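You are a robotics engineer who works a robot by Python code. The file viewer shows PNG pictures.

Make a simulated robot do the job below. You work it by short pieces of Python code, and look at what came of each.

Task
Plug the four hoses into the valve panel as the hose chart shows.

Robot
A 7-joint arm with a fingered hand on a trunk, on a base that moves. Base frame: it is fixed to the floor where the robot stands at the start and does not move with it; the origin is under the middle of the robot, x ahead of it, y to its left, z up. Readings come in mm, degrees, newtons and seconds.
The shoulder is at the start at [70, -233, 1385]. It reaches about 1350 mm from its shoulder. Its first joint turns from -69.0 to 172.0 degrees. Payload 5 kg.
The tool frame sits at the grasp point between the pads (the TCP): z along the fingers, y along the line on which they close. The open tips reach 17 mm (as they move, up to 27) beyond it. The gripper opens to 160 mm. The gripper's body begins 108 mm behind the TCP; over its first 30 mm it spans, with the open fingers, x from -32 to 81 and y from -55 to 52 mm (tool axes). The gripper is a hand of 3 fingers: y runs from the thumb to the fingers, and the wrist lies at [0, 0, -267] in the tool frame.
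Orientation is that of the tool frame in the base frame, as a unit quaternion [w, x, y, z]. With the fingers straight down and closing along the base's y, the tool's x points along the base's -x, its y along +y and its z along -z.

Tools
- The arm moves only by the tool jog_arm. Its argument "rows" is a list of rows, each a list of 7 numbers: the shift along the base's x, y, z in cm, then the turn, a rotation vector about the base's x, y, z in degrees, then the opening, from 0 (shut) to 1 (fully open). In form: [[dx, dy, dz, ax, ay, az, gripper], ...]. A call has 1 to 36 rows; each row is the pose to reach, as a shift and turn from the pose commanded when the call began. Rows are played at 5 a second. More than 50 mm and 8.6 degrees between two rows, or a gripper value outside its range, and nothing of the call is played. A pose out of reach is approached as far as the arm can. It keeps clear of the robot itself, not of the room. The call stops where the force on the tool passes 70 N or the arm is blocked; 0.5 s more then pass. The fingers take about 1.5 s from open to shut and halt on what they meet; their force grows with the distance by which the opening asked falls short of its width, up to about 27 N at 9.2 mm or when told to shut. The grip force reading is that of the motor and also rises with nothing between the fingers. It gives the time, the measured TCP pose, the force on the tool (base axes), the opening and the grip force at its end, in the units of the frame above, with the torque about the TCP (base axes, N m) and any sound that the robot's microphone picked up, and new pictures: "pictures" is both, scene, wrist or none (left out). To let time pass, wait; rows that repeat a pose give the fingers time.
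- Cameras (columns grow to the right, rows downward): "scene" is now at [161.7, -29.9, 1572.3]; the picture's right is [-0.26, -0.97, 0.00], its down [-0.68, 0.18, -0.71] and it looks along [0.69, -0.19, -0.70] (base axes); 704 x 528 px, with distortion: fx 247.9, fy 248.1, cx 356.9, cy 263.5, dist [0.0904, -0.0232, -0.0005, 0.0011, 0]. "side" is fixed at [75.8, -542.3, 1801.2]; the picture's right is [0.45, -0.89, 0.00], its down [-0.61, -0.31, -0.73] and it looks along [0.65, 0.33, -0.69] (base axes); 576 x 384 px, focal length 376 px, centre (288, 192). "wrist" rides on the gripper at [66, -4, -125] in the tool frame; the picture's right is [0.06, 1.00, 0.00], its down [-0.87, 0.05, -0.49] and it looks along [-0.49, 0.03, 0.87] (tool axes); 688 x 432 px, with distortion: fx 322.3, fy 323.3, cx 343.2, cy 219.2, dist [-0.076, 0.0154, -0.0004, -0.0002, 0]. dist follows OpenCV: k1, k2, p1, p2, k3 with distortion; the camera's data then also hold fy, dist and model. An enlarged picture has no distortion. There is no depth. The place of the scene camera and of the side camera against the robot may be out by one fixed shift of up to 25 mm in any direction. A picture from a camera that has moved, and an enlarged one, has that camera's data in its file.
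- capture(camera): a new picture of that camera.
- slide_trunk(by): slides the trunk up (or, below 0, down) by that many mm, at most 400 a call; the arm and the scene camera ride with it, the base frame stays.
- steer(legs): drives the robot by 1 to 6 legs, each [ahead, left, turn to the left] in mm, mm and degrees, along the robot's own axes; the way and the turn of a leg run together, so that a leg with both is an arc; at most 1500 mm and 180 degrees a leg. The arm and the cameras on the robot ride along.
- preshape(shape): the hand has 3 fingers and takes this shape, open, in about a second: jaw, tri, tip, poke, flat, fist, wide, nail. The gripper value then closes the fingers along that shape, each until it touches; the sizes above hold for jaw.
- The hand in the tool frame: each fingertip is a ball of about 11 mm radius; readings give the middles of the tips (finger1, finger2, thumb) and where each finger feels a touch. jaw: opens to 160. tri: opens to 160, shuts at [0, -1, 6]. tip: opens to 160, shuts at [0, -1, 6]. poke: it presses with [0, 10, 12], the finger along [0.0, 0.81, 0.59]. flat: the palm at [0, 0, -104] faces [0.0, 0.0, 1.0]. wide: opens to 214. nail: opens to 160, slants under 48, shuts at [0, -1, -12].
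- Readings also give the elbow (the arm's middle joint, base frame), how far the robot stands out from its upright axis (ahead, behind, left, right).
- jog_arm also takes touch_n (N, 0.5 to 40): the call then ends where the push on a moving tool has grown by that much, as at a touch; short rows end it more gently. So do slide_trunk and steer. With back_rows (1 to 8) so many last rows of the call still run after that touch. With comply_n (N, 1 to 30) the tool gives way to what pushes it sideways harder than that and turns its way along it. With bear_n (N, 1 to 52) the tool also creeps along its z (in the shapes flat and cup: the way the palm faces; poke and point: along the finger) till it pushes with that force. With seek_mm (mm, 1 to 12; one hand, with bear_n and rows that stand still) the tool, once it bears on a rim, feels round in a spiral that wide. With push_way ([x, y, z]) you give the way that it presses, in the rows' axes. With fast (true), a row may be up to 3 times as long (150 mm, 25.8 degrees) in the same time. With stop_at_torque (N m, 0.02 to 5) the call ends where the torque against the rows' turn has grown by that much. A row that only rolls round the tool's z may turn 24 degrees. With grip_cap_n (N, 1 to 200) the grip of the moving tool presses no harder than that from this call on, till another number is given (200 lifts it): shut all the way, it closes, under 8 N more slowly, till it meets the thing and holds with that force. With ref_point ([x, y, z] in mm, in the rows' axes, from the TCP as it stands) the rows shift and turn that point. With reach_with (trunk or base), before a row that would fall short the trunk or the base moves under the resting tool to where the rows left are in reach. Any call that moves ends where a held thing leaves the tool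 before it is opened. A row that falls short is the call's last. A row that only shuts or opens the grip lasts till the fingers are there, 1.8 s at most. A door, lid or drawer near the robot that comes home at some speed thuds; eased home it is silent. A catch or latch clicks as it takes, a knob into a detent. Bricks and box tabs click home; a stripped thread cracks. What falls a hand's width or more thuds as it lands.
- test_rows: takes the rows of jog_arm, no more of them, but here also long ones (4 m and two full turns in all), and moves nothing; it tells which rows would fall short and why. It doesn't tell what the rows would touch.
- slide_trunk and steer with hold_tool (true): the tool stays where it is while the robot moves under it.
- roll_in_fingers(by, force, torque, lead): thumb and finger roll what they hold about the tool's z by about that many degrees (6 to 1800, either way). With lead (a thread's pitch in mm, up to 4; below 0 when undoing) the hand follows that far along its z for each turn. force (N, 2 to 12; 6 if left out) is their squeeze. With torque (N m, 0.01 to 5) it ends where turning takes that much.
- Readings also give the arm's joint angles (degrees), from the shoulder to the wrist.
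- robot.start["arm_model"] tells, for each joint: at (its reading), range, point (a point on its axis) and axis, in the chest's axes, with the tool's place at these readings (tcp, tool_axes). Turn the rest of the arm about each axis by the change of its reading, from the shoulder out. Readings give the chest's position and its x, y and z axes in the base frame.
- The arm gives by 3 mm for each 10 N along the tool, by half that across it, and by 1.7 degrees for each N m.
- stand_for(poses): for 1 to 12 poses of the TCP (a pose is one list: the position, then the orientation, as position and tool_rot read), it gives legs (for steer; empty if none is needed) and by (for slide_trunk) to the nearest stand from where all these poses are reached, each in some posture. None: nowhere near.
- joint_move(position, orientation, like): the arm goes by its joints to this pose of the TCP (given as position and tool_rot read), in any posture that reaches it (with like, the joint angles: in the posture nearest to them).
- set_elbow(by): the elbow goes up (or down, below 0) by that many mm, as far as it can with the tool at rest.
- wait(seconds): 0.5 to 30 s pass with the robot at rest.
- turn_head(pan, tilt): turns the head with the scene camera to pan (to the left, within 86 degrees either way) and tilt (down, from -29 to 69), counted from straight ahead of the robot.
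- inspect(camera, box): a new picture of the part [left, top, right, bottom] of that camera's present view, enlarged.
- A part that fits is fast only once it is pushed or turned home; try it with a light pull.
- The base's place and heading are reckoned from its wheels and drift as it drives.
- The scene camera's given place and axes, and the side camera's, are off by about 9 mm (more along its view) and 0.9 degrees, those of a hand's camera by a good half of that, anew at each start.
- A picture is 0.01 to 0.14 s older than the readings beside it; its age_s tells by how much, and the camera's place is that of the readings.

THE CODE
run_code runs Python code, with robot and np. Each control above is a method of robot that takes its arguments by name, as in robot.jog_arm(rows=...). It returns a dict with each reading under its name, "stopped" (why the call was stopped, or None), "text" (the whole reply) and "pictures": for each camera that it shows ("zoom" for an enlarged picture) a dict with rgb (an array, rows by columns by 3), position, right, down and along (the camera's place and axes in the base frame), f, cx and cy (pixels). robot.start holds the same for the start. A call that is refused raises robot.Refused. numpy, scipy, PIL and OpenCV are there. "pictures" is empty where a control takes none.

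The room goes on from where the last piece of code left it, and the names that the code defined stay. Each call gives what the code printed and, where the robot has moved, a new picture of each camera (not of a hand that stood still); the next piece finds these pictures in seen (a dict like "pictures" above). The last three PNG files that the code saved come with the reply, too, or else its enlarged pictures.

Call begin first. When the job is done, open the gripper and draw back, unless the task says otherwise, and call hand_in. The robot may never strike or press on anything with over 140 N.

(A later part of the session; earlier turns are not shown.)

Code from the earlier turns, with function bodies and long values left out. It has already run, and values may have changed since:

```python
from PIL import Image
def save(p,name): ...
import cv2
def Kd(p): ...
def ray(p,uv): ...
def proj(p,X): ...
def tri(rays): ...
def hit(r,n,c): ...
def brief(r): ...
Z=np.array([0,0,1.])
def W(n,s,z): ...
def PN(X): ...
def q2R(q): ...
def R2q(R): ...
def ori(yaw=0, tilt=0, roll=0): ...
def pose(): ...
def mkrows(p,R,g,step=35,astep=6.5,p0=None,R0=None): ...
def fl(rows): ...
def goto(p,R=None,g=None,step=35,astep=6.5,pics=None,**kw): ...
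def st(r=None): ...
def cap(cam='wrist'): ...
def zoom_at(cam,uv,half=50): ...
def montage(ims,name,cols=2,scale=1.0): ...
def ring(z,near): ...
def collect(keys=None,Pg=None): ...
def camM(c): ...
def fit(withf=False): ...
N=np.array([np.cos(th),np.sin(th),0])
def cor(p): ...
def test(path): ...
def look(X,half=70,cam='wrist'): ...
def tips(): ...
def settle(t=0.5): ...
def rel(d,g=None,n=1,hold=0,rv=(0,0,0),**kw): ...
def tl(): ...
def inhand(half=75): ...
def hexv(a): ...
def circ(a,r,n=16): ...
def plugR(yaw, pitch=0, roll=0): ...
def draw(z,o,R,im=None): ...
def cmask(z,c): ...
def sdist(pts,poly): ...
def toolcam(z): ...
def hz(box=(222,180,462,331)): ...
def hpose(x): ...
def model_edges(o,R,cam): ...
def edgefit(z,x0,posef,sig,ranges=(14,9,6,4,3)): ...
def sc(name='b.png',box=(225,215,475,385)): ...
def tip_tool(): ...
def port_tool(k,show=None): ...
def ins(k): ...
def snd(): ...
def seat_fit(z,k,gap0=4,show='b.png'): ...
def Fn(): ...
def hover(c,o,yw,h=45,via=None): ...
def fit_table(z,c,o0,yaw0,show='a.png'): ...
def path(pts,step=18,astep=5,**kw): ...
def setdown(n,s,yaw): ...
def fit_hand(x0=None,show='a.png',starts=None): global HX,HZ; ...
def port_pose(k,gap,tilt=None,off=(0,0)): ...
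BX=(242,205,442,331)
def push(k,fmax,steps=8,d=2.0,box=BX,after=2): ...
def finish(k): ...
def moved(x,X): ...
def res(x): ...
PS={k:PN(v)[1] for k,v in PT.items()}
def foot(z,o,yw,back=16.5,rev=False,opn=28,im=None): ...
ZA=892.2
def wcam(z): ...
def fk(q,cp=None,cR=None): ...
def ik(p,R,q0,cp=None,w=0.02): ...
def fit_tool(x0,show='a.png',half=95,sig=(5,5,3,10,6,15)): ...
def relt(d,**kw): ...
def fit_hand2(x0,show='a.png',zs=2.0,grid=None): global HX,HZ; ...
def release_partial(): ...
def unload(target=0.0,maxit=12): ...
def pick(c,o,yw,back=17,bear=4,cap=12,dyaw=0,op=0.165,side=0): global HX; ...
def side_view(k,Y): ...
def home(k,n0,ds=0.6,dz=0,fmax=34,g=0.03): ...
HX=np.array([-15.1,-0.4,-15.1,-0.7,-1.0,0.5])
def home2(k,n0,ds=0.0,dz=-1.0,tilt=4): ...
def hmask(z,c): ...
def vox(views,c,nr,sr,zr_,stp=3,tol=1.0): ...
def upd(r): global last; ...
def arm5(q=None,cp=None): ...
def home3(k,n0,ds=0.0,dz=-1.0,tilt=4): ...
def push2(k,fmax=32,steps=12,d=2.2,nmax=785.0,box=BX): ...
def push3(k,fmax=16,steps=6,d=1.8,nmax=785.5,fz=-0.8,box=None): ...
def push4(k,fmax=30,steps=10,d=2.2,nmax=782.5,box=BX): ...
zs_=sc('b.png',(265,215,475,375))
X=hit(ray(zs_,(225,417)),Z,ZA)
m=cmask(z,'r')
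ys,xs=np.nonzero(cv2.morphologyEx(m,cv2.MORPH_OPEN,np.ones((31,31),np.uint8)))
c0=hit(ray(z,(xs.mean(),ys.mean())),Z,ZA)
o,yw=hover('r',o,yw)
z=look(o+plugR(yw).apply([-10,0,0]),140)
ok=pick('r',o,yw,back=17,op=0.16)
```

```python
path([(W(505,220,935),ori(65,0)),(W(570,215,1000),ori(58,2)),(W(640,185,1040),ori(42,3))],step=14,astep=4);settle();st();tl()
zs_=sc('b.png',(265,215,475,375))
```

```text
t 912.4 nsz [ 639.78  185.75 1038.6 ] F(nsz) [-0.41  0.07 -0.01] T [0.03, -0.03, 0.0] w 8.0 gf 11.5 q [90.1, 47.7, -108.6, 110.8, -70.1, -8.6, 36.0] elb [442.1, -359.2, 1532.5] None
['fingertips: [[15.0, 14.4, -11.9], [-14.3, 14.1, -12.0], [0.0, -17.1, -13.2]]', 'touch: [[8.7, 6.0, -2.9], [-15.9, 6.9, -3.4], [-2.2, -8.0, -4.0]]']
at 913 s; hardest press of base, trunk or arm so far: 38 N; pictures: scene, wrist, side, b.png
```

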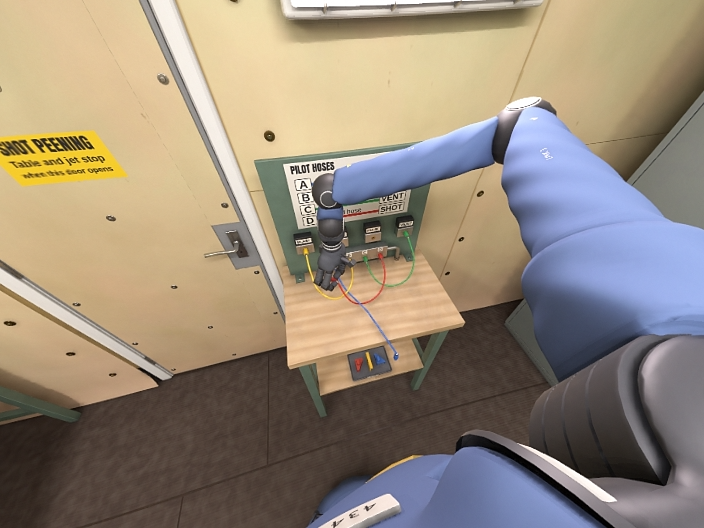

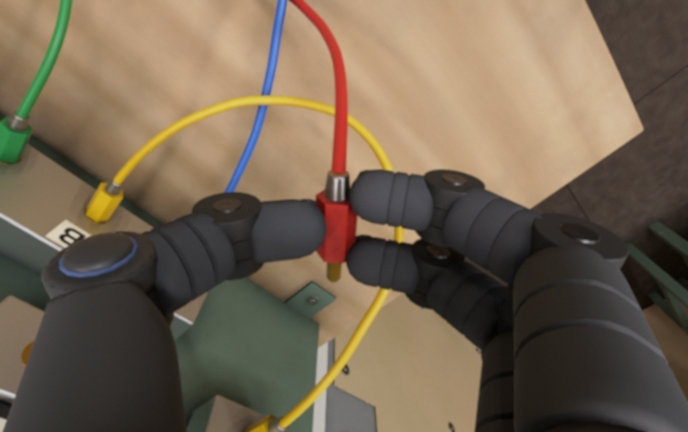

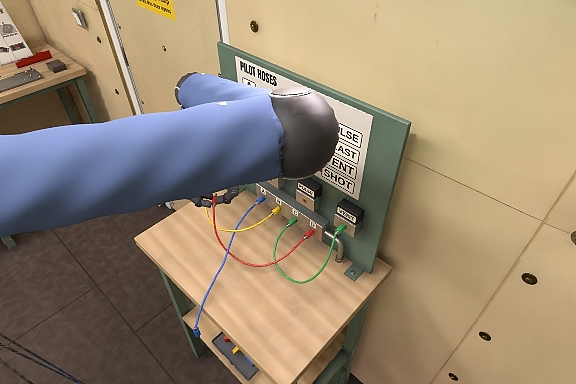

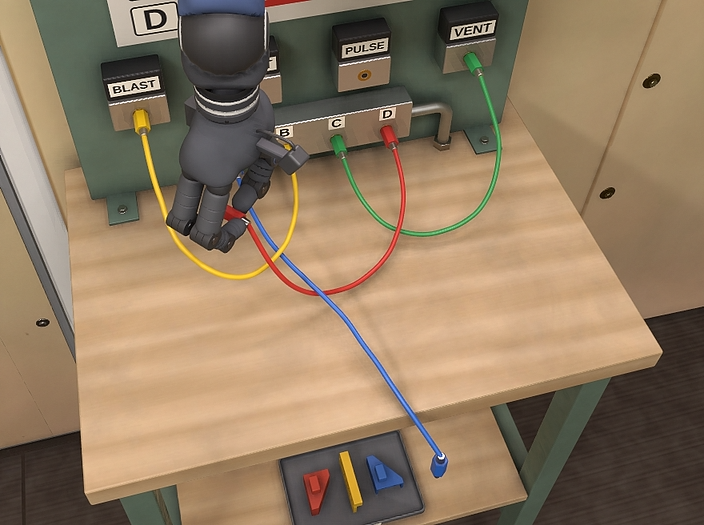

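```python
fit_hand2([-18,0,-9.5,1,1,0],zs=1.5,grid=[(a,0,b,c) for a in(0,2,-2) for b in(0,-4,4) for c in (0,8,-8)])
```

```text
[-18.68   0.02  -8.79   0.51  -1.49  -0.56] 0.40 67
[-18.65   0.02  -8.8    0.47  -1.54  -0.52] 0.43 67
[-18.85   0.03  -8.57   0.46  -1.46  -0.44] 0.46 67
[-18.81   0.03  -8.61   0.48  -1.47  -0.49] 0.47 67
tip [-34.67   0.16  -8.38]
at 913 s; hardest press of base, trunk or arm so far: 38 N; pictures: a.png
```

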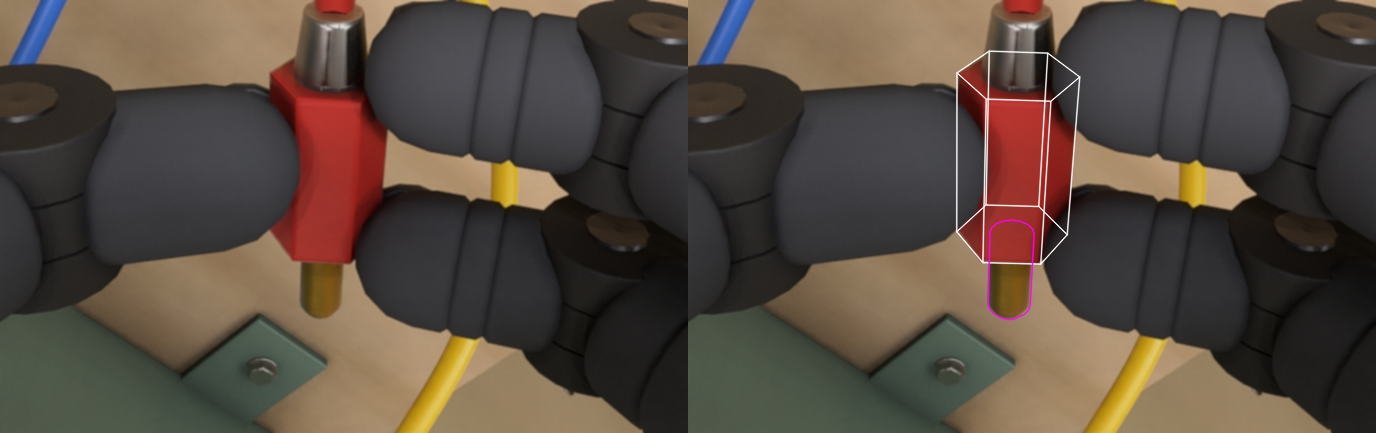

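```python
k='SHOT'
pp,RR=port_pose(k,16,3)
path([(W(700,152,1050),ori(20,4)),(pp-N*18,RR)],step=8,astep=3);settle();st();tl()
fit_hand2(HX,zs=0.8,grid=[(a,0,b,0) for a in(0,1,-1) for b in(0,-3,3)])
zs_=sc('b.png',(265,215,475,375))
a=arm5();print('J5 n',a[1][0]-a[0][0]+PN(pose()[0])[0],'z',a[1][2])
```

```text
t 917.1 nsz [ 743.51  125.78 1051.  ] F(nsz) [-0.04  0.09 -0.18] T [-0.04, 0.02, 0.01] w 8.0 gf 12.0 q [88.7, 49.1, -104.0, 97.7, -74.0, -6.1, 64.8] elb [434.6, -364.5, 1527.5] None
['fingertips: [[15.0, 14.4, -11.9], [-14.3, 14.1, -12.0], [0.0, -17.1, -13.2]]', 'touch: [[10.2, 5.3, -3.0], [-16.8, 7.6, -3.6], [-3.7, -8.0, -3.6]]']
[-18.79   0.25  -8.93   1.06  -1.15   0.12] 0.31 35
[-18.73   0.3   -8.93   1.18  -1.26   0.15] 0.40 35
[-18.83   0.28  -8.92   1.15  -1.02   0.12] 0.42 35
[-18.87   0.3   -8.86   1.17  -1.     0.22] 0.44 35
tip [-34.79   0.55  -8.61]
J5 n 731.1040455297953 z 1416.4791630277848
at 917 s; hardest press of base, trunk or arm so far: 38 N; pictures: scene, wrist, side, a.png, b.png
```

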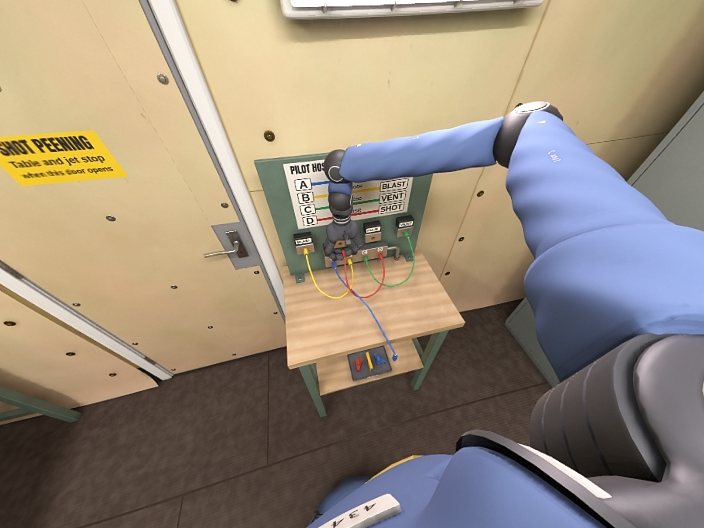

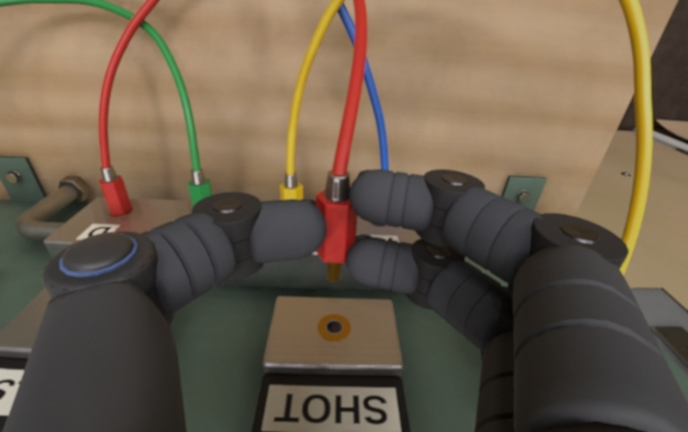

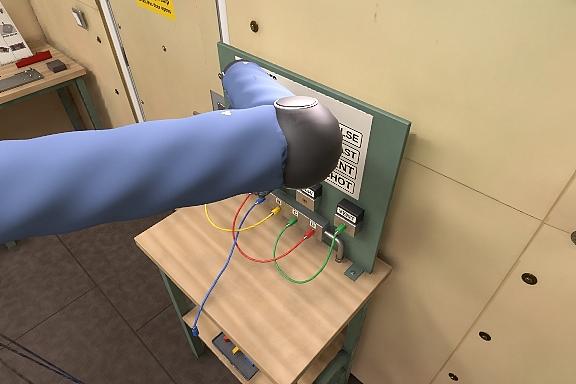

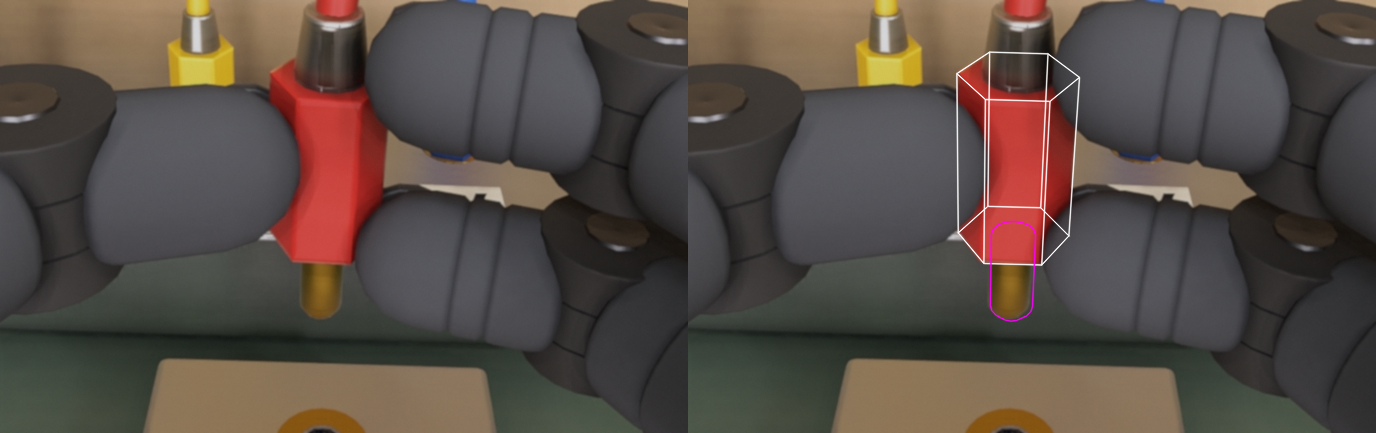

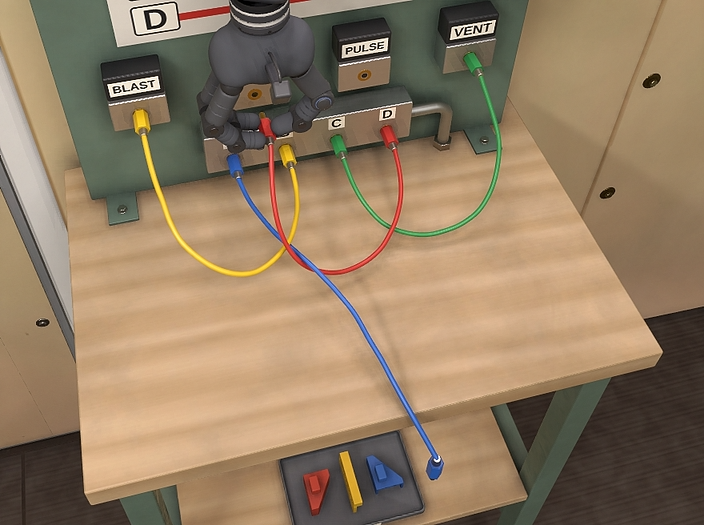

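```python
sd=seen['side']
print('top',PN(hit(ray(sd,(402,124)),N,856)),PN(hit(ray(sd,(300,78)),N,856)))
HX=np.array([-18.7,0.05,-8.85,0.6,-1.3,0])
pp,RR=port_pose(k,16,3.5)
path([(pp,RR)],step=6,astep=3);settle();st();tl()
Y=port_tool(k,'b.png');ins(k)
```

```text
top [ 856.   -227.12 1376.82] [ 856.     49.76 1382.11]
t 919.6 nsz [ 762.58  126.44 1051.9 ] F(nsz) [-0.13  0.51 -0.44] T [0.02, 0.01, 0.0] w 7.7 gf 12.1 q [88.7, 48.3, -103.7, 95.3, -74.0, -5.8, 63.8] elb [442.7, -362.6, 1528.5] None
['fingertips: [[15.0, 14.4, -11.9], [-14.3, 14.1, -12.0], [0.3, -16.4, -14.1]]', 'touch: [[9.9, 7.8, -2.9], [-16.5, 6.7, -3.7], [-3.6, -8.0, -4.2]]']
seen-pred nsz [0.   0.45 1.35] ring dia 17.52  port-tip nsz [15.04  1.03  0.49]
tip rel port [-15.04  -0.58   0.86]
at 920 s; hardest press of base, trunk or arm so far: 38 N; pictures: scene, wrist, side, b.png
```

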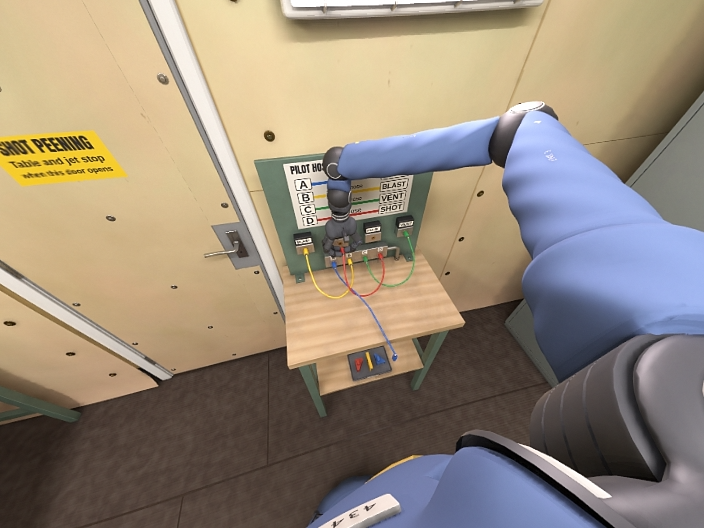

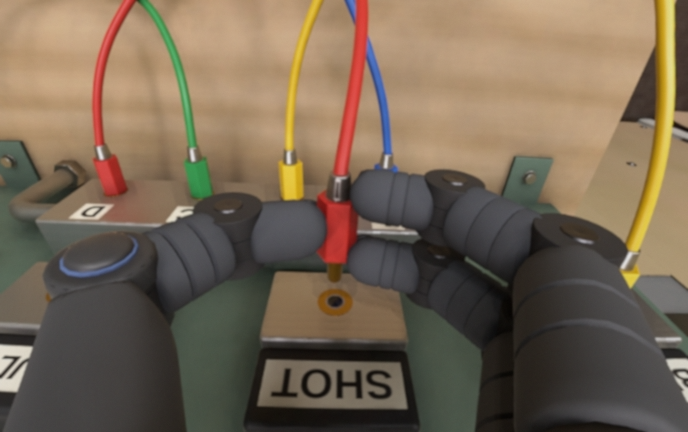

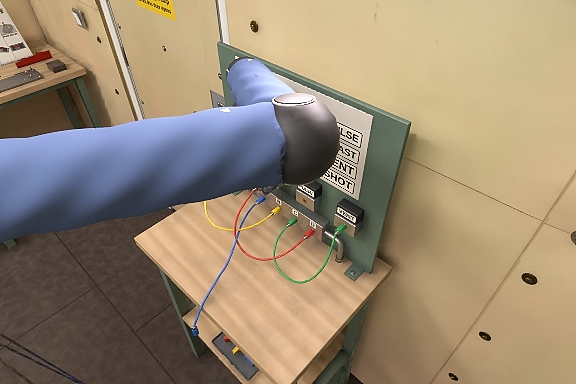

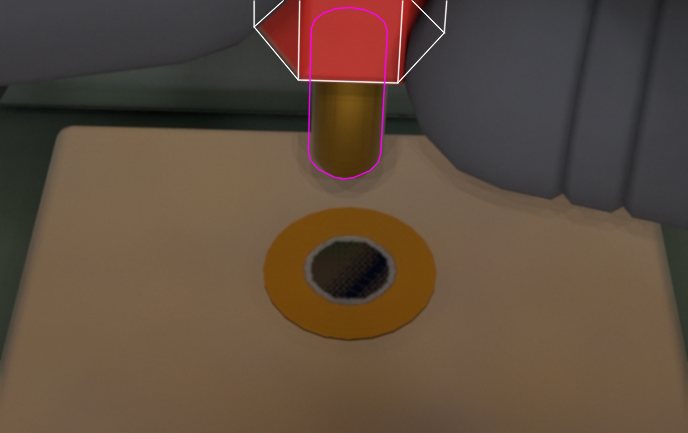

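```python
ims=[]
rel((10,0.9,1.2),n=4,hold=2,touch_n=2);st();ins(k);ims.append(hz(BX)['rgb'])
rel((7.5,0,0),n=6,hold=2,touch_n=2);st();ins(k);tl();ims.append(hz(BX)['rgb'])
montage(ims,'a.png',cols=2)
```

```text
t 921.0 nsz [ 772.61  127.07 1053.9 ] F(nsz) [-0.19  0.3   0.29] T [0.0, -0.03, 0.0] w 7.7 gf 12.3 q [88.7, 47.7, -103.5, 93.7, -74.1, -5.3, 62.8] elb [445.0, -357.7, 1525.0] None
tip rel port [-5.02  0.05  2.86]
t 922.9 nsz [ 778.24  127.05 1052.3 ] F(nsz) [-1.12  0.33 -0.95] T [-0.04, 0.02, 0.0] w 7.6 gf 11.8 q [88.6, 47.3, -103.5, 92.5, -74.0, -5.1, 62.1] elb [445.9, -354.4, 1527.3] None
tip rel port [0.61 0.02 1.26]
['fingertips: [[15.0, 14.4, -11.9], [-14.3, 14.1, -12.0], [0.3, -16.4, -14.1]]', 'touch: [[10.2, 7.4, -3.7], [-15.8, 7.0, -4.5], [-3.3, -7.9, -4.1]]']
at 923 s; hardest press of base, trunk or arm so far: 38 N; pictures: scene, wrist, side, a.png
```

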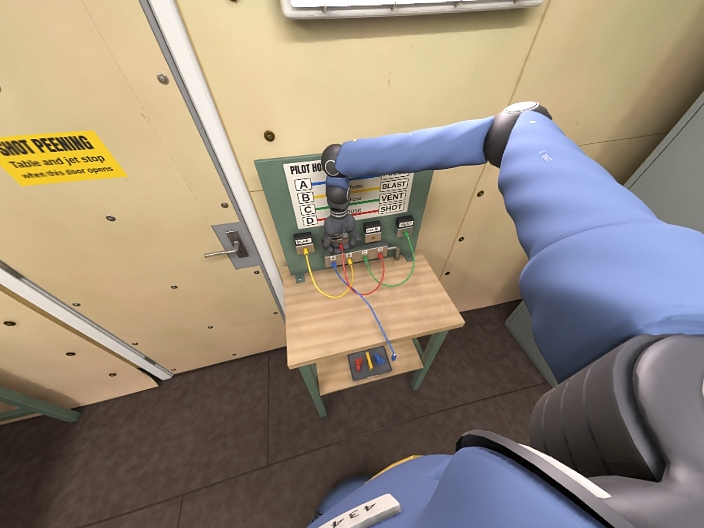

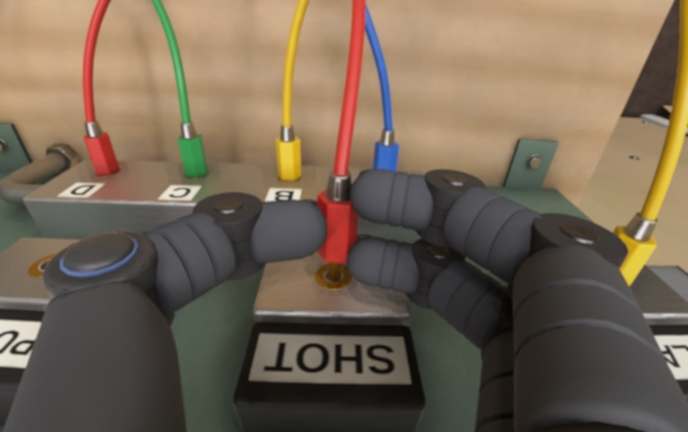

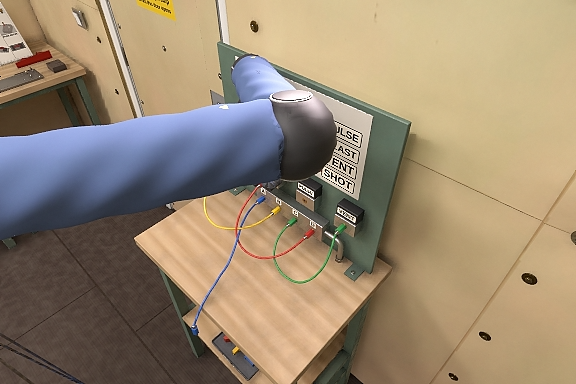

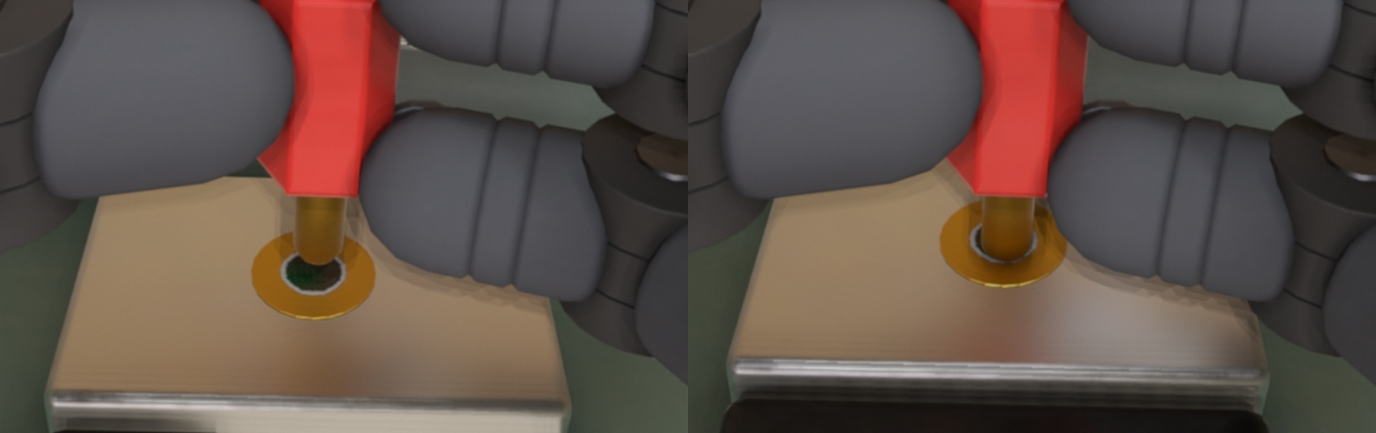

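```python
rel((-0.5,-0.5,-1.4),n=2,hold=2);st();ins(k);save(hz(BX),'b.png')
print(push3(k,fmax=7.5,steps=7,d=1.7,nmax=786,fz=-0.2,box=BX));ins(k)
```

```text
t 923.7 nsz [ 778.41  126.47 1051.2 ] F(nsz) [-0.09 -0.26 -0.49] T [0.03, -0.01, -0.02] w 7.6 gf 11.4 q [88.5, 47.4, -103.5, 92.5, -73.9, -5.2, 62.0] elb [445.3, -353.6, 1523.6] None
tip rel port [ 0.78 -0.55  0.16]
n 780.7 s 127.3 z 1050.7 F [ 0.18 -0.17 -0.33] T [0.0, -0.01, 0.0] w 7.6 ['touch: [[10.6, 7.2, -3.2], [-15.9, 6.9, -3.9], [-2.7, -7.8, -4.2]]']
n 783.3 s 127.0 z 1051.3 F [-1.06  0.25 -0.63] T [-0.03, 0.05, 0.01] w 7.4 ['touch: [[9.8, 6.1, -3.3], [-16.1, 7.2, -3.5], [-2.9, -9.1, -4.4]]']
n 781.5 s 127.5 z 1052.0 F [-2.78  0.41 -1.02] T [-0.03, 0.0, -0.01] w 7.4 ['touch: [[9.9, 5.6, -3.6], [-16.1, 6.6, -3.9], [-2.9, -8.0, -4.3]]']
n 785.1 s 126.1 z 1050.9 F [-4.84  0.58 -0.48] T [-0.01, -0.02, 0.01] w 7.4 ['touch: [[9.7, 6.0, -3.4], [-15.7, 6.8, -5.2], [-2.8, -7.8, -3.8]]']
n 786.3 s 126.8 z 1051.1 F [-4.01 -0.2  -0.56] T [-0.01, -0.03, -0.02] w 7.4 ['touch: [[10.1, 6.4, -4.6], [-15.2, 6.9, -5.0], [-2.9, -8.3, -3.9]]']
False
tip rel port [ 8.71 -0.22  0.06]
at 928 s; hardest press of base, trunk or arm so far: 38 N; pictures: scene, wrist, side, b.png, a.png
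```

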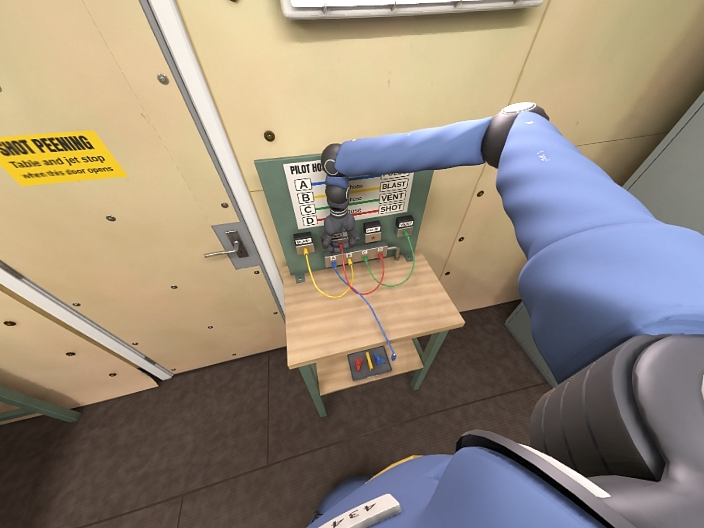

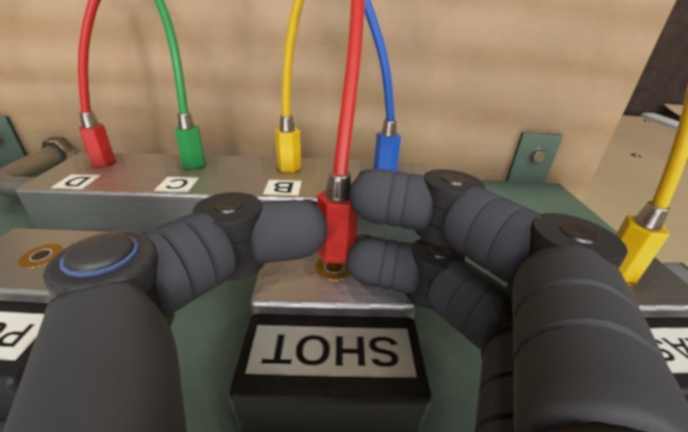

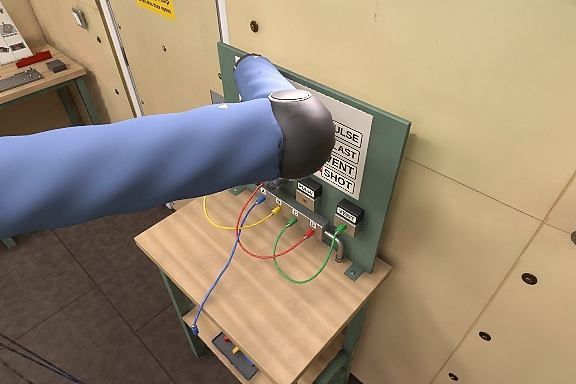

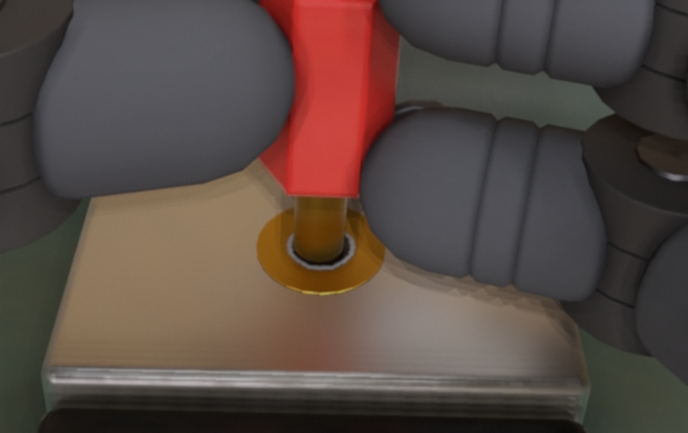

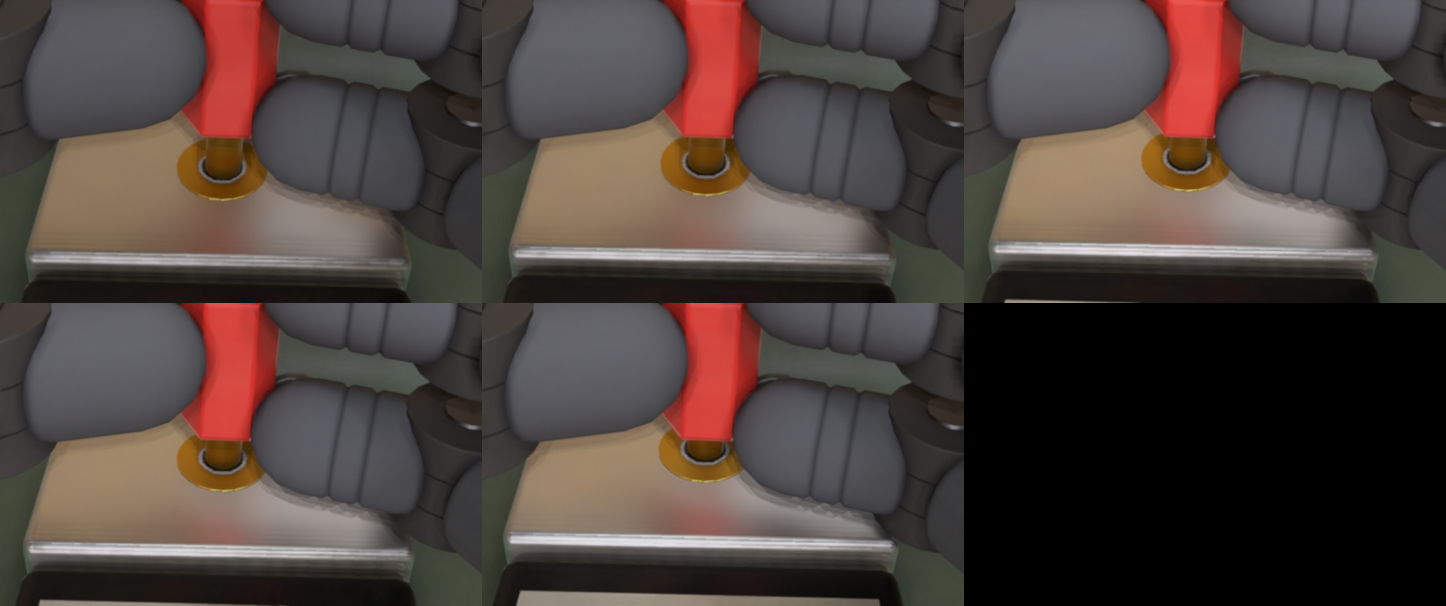

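```python
push3(k,fmax=7.5,steps=1,d=1.8,nmax=788,fz=-0.2,box=BX);ins(k)
unload(-1.5)
rel((0,0,0),g=0.155,hold=3);snd();settle(0.8);st();tl();save(hz(),'c.png')
rel((-6,0,-3),n=2)
goto(W(771.5,PS[k]+0.3,1043.5),ori(0,4),step=4,astep=2);settle();st();z0=hz()
rel((0,0,0),g=0,hold=3,grip_cap_n=16);settle();st();tl();z1=hz()
montage([z0['rgb'],z1['rgb']],'b.png',cols=2)
```

```text
n 787.7 s 126.6 z 1051.0 F [-5.04 -0.18 -0.33] T [0.0, -0.06, 0.0] w 7.4 ['touch: [[10.7, 6.3, -3.9], [-18.2, 11.0, -6.3], [-2.7, -7.9, -4.7]]']
tip rel port [10.05 -0.31 -0.11]
t 932.2 nsz [ 787.43  126.6  1051.1 ] F(nsz) [ 0.48  0.19 -0.95] T [-0.02, -0.01, 0.06] w 7.4 gf 11.9 q [88.4, 47.0, -103.3, 91.3, -73.9, -4.9, 61.1] elb [453.1, -351.6, 1524.1] None
t 935.1 nsz [ 786.77  127.45 1051.7 ] F(nsz) [-0.64  0.27 -0.1 ] T [-0.03, 0.01, 0.05] w 24.7 gf 0.0 q [88.4, 47.0, -103.3, 91.3, -73.9, -4.9, 61.2] elb [453.1, -351.6, 1524.1] None
['fingertips: [[14.3, 22.9, -11.5], [-15.2, 21.6, -12.0], [-0.1, -25.2, -13.5]]', 'touch: [-, [-24.7, 27.9, -13.6], -]']
t 937.3 nsz [ 770.93  127.11 1042.2 ] F(nsz) [ 0.29 -0.21 -0.27] T [0.03, -0.02, 0.03] w 25.2 gf 0.1 q [87.7, 47.8, -103.4, 93.6, -73.4, -6.4, 61.8] elb [445.6, -359.4, 1519.0] None
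t 939.5 nsz [ 770.78  127.27 1042.3 ] F(nsz) [-0.4  -0.06 -0.05] T [-0.02, 0.04, -0.02] w 5.7 gf 16.4 q [87.7, 47.8, -103.4, 93.7, -73.3, -6.4, 61.8] elb [445.6, -359.4, 1519.0] None
['fingertips: [[14.1, 5.8, -13.7], [-14.6, 15.6, -12.0], [-0.2, -16.4, -13.1]]', 'touch: [-, [-15.0, 9.3, -11.1], [-4.5, -9.1, -11.8]]']
at 940 s; hardest press of base, trunk or arm so far: 38 N; pictures: scene, wrist, side, a.png, c.png, b.png
```

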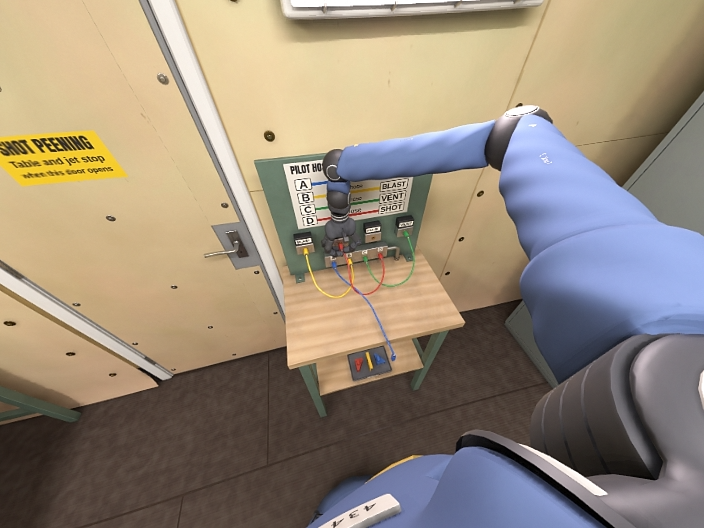

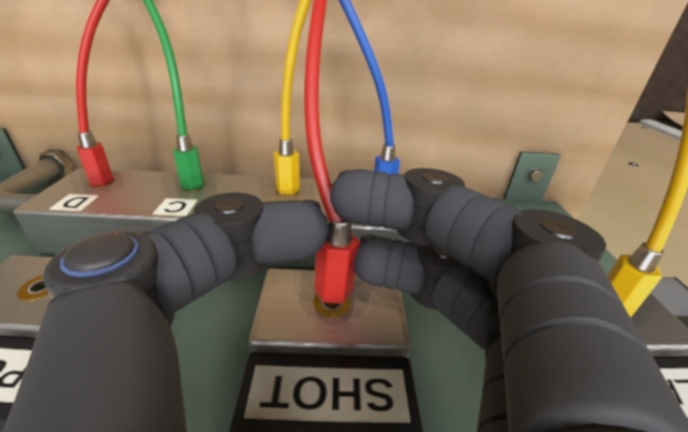

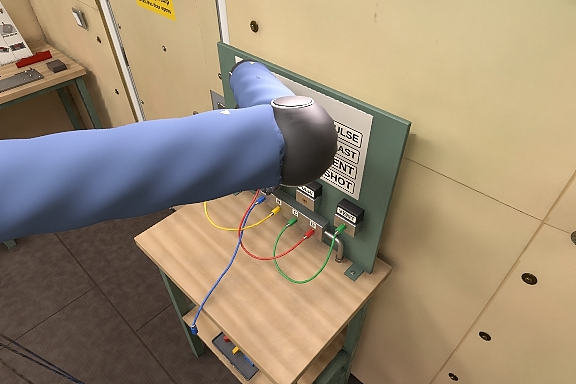

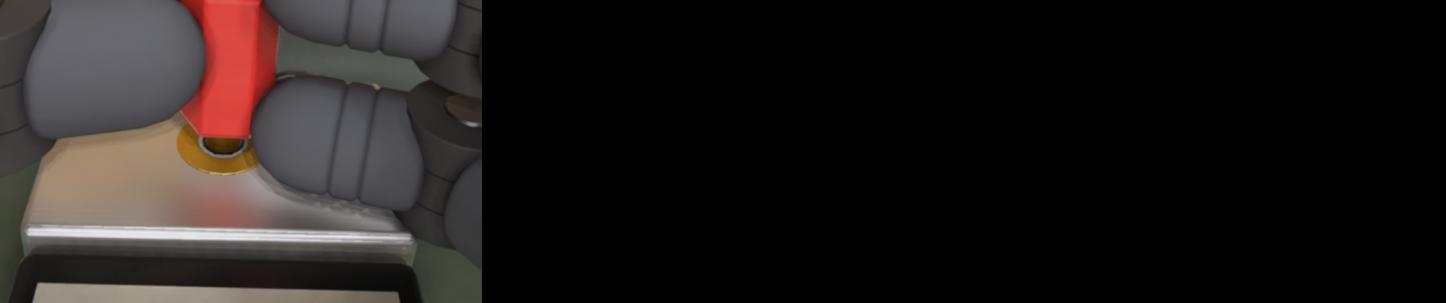

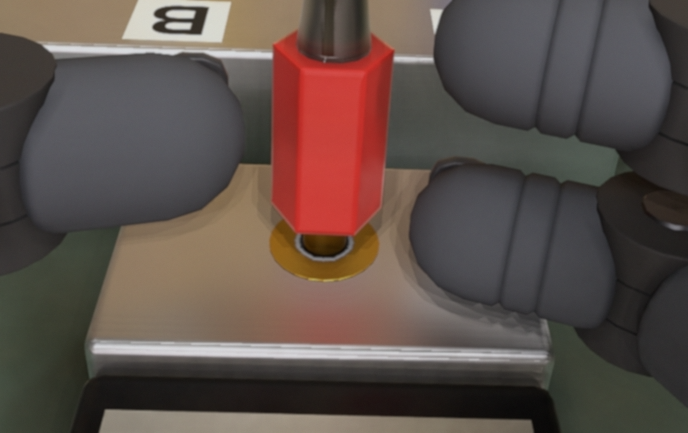

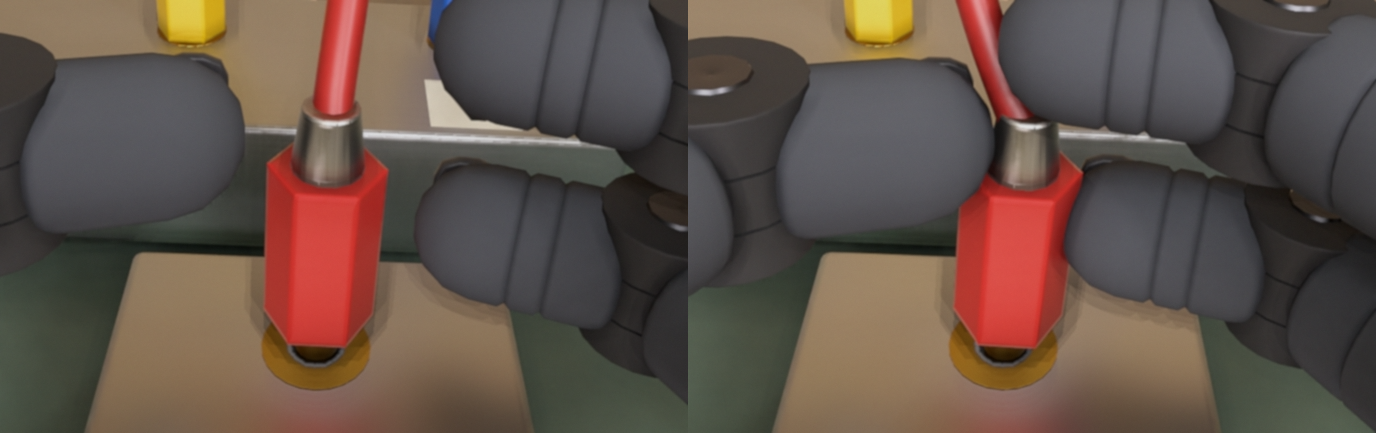

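```python
print(push4('SHOT'))
```

```text
n 771.3 s 127.3 z 1042.5 F [-4.12 -0.03 -0.07] T [0.04, -0.08, 0.02] w 4.9 ['touch: [-, [-14.8, 9.4, -10.6], [-5.0, -8.3, -10.9]]']
n 772.8 s 127.1 z 1043.0 F [-8.66 -0.74  1.89] T [-0.03, -0.15, -0.05] w 4.9 ['touch: [-, [-15.0, 9.0, -10.7], [-4.7, -8.0, -10.9]]']
n 772.5 s 126.6 z 1042.1 F [-14.54  -1.03   0.75] T [-0.04, -0.19, -0.05] w 4.9 ['touch: [-, [-15.4, 8.9, -11.5], [-3.6, -7.8, -10.8]]']
n 773.1 s 126.6 z 1042.1 F [-18.99  -1.13   1.64] T [-0.07, -0.25, 0.01] w 5.0 ['touch: [[4.6, 4.8, -13.4], [-15.3, 9.9, -10.3], [-4.3, -7.7, -10.7]]']
n 775.3 s 127.3 z 1043.7 F [-22.76  -0.71   2.81] T [-0.08, -0.29, 0.02] w 5.2 ['touch: [[5.3, 4.7, -13.0], [-14.9, 8.9, -11.8], [-4.2, -7.9, -12.2]]']
n 779.7 s 126.6 z 1042.5 F [-18.56  -1.6    3.92] T [-0.03, -0.22, 0.01] w 5.3 ['touch: [[4.8, 5.1, -12.3], [-14.8, 9.6, -12.5], [-3.3, -7.9, -11.4]]', 'heard: snap']
True
at 945 s; hardest press of base, trunk or arm so far: 38 N; pictures: scene, wrist, side, a.png
```

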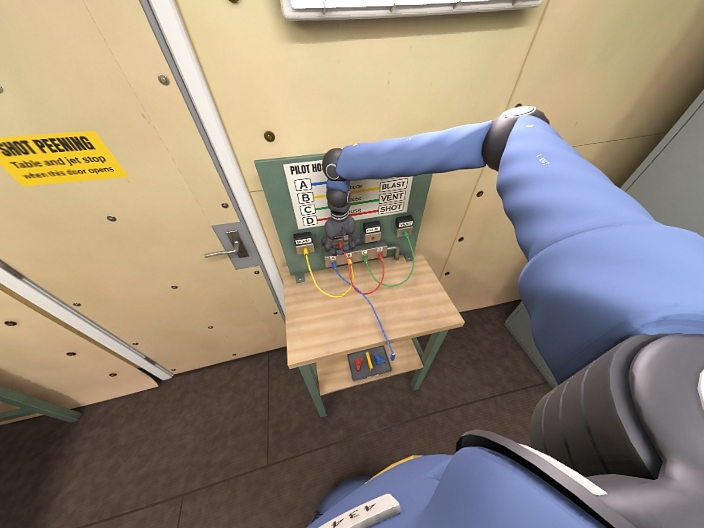

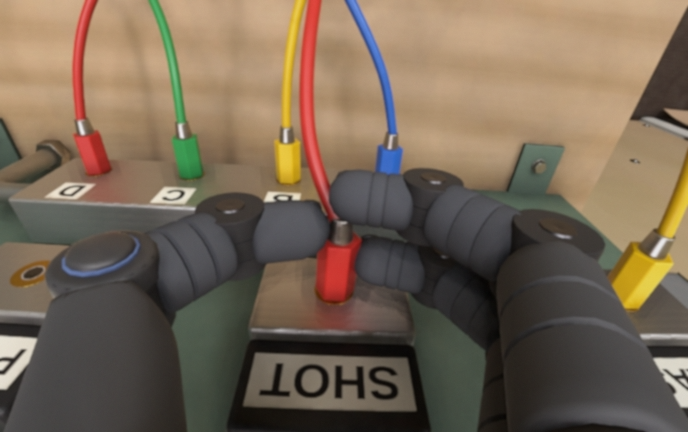

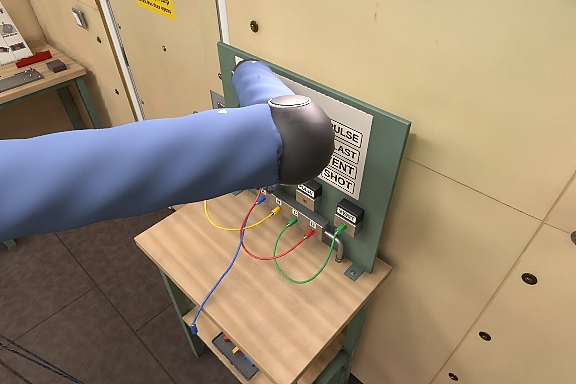

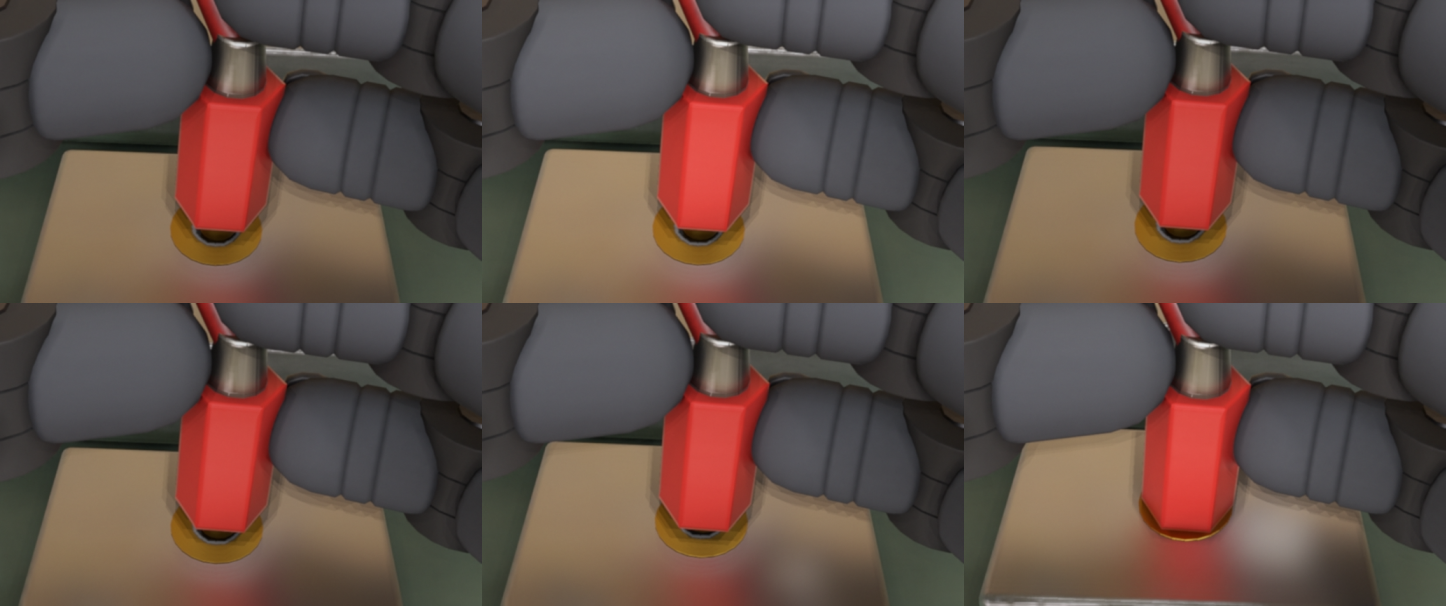

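```python
finish('SHOT');st()
path([(W(640,90,1130),ori(0,0)),(W(500,-60,1080),ori(-80,0))],30,6);settle();st()
zs_=sc('b.png',(265,215,475,375))
```

```text
t 947.8 nsz [ 778.55  125.99 1043.8 ] F(nsz) [ 2.31 -1.62  2.54] T [0.0, 0.03, 0.01] w 5.0 gf 16.2 q [87.6, 47.5, -103.0, 92.7, -73.5, -6.2, 61.2] elb [445.3, -356.4, 1518.6] None
t 953.6 nsz [ 775.51  126.77 1068.  ] F(nsz) [0.04 0.13 0.08] T [-0.02, -0.01, -0.03] w 23.4 gf 0.1 q [88.9, 48.1, -102.1, 94.0, -75.5, -5.5, 61.9] elb [443.1, -357.8, 1528.1] None
t 955.4 nsz [ 744.2   127.34 1127.6 ] F(nsz) [-0.03  0.1  -0.4 ] T [0.01, 0.0, -0.02] w 23.4 gf 0.0 q [100.2, 48.9, -111.6, 101.6, -73.9, -0.3, 68.2] elb [432.6, -365.3, 1599.8] None
t 960.6 nsz [ 500.42  -60.49 1079.7 ] F(nsz) [-0.07  0.12  0.08] T [0.0, -0.02, 0.0] w 23.5 gf 0.0 q [100.2, 77.3, -117.1, 130.1, -75.4, -9.7, 147.0] elb [196.8, -504.3, 1557.3] None
at 961 s; hardest press of base, trunk or arm so far: 38 N; pictures: scene, wrist, side, a.png, b.png
```

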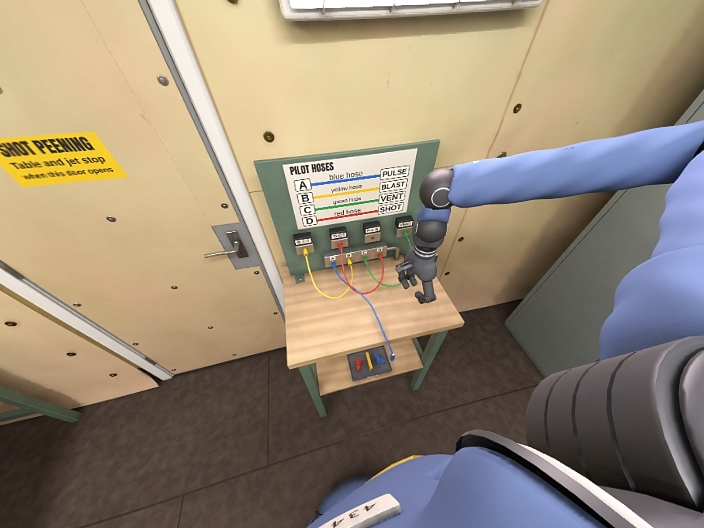

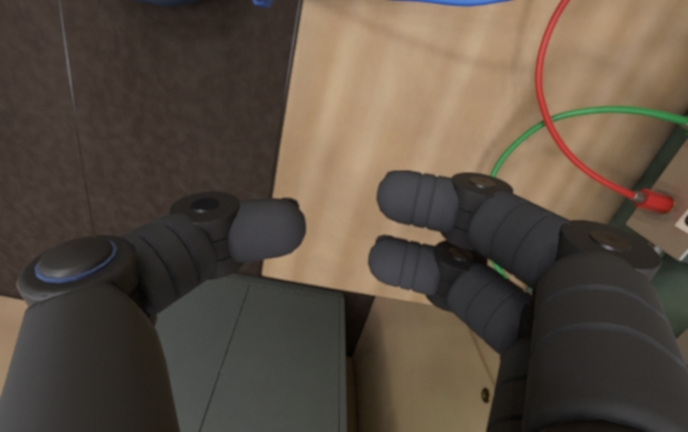

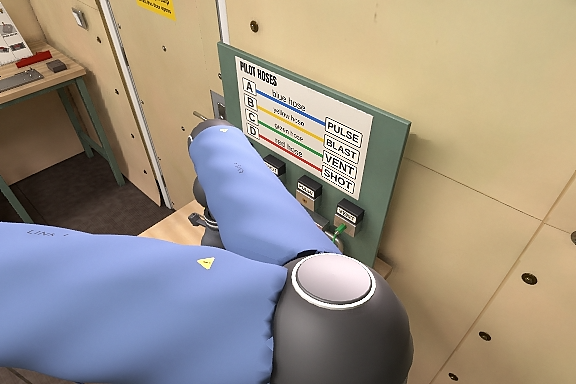

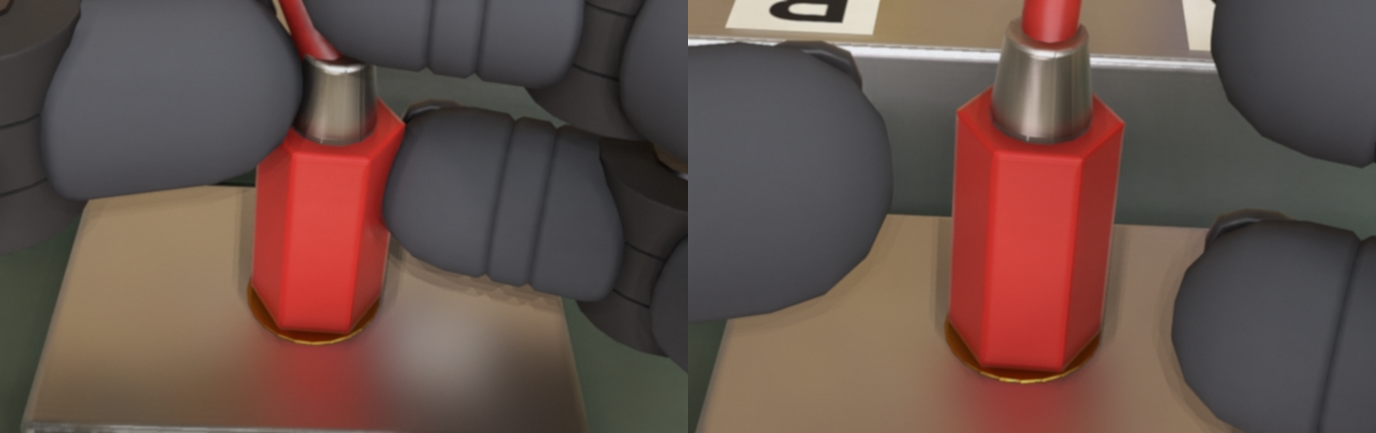

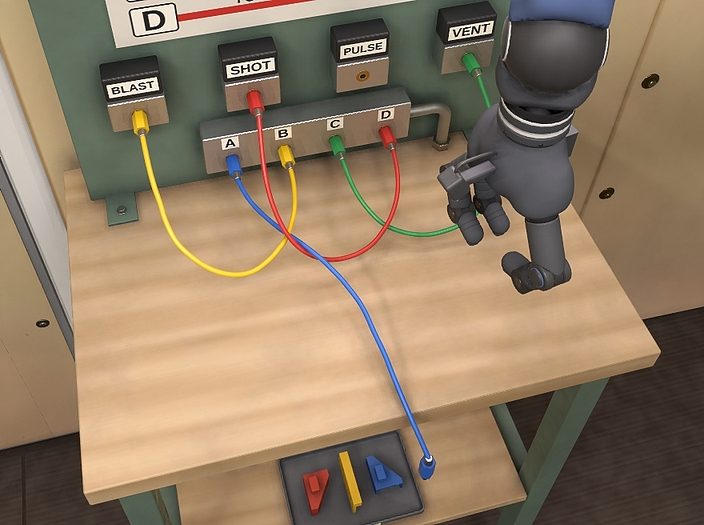

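```python
pts=[(W(470,40,1040),ori(0,0)),(W(400,45,985),ori(0,0)),(W(430,45,880),ori(0,0))]
test(pts)
path([(W(480,0,1050),ori(-30,0)),(W(420,10,1000),ori(0,0))],25,6);settle();st();v1=cor(cap('wrist'))
goto(W(420,90,1000),ori(0,0),step=20);settle();st();v2=cor(cap('wrist'))
goto(W(405,48,990),ori(0,0),step=20);settle();st();v3=cor(cap('wrist'))
montage([v1['rgb'],v2['rgb'],v3['rgb']],'a.png',cols=2)
```

```text
every row is in reach
fingertips at the last pose, as now bent (base frame): [[418.0, -50.0, 892.0], [446.0, -59.0, 892.0], [418.0, -101.0, 894.0]]
t 964.6 nsz [419.71   9.84 999.9 ] F(nsz) [-0.26 -0.29  0.24] T [0.0, -0.02, 0.0] w 23.5 gf 0.2 q [87.6, 68.9, -118.2, 135.6, -68.3, -22.2, 78.8] elb [272.7, -478.6, 1519.8] None
t 966.5 nsz [ 420.26   90.52 1000.3 ] F(nsz) [-0.33  0.05  0.25] T [0.04, -0.03, -0.01] w 23.5 gf 0.0 q [85.8, 57.9, -115.6, 135.3, -70.3, -22.2, 90.3] elb [366.2, -423.8, 1505.2] None
t 968.1 nsz [403.11  48.23 989.9 ] F(nsz) [ 0.09 -0.28 -0.29] T [-0.02, 0.01, -0.01] w 23.5 gf 0.1 q [84.2, 63.7, -116.4, 136.5, -69.0, -24.5, 85.1] elb [315.0, -455.0, 1499.2] None
at 968 s; hardest press of base, trunk or arm so far: 38 N; pictures: scene, wrist, side, a.png
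```

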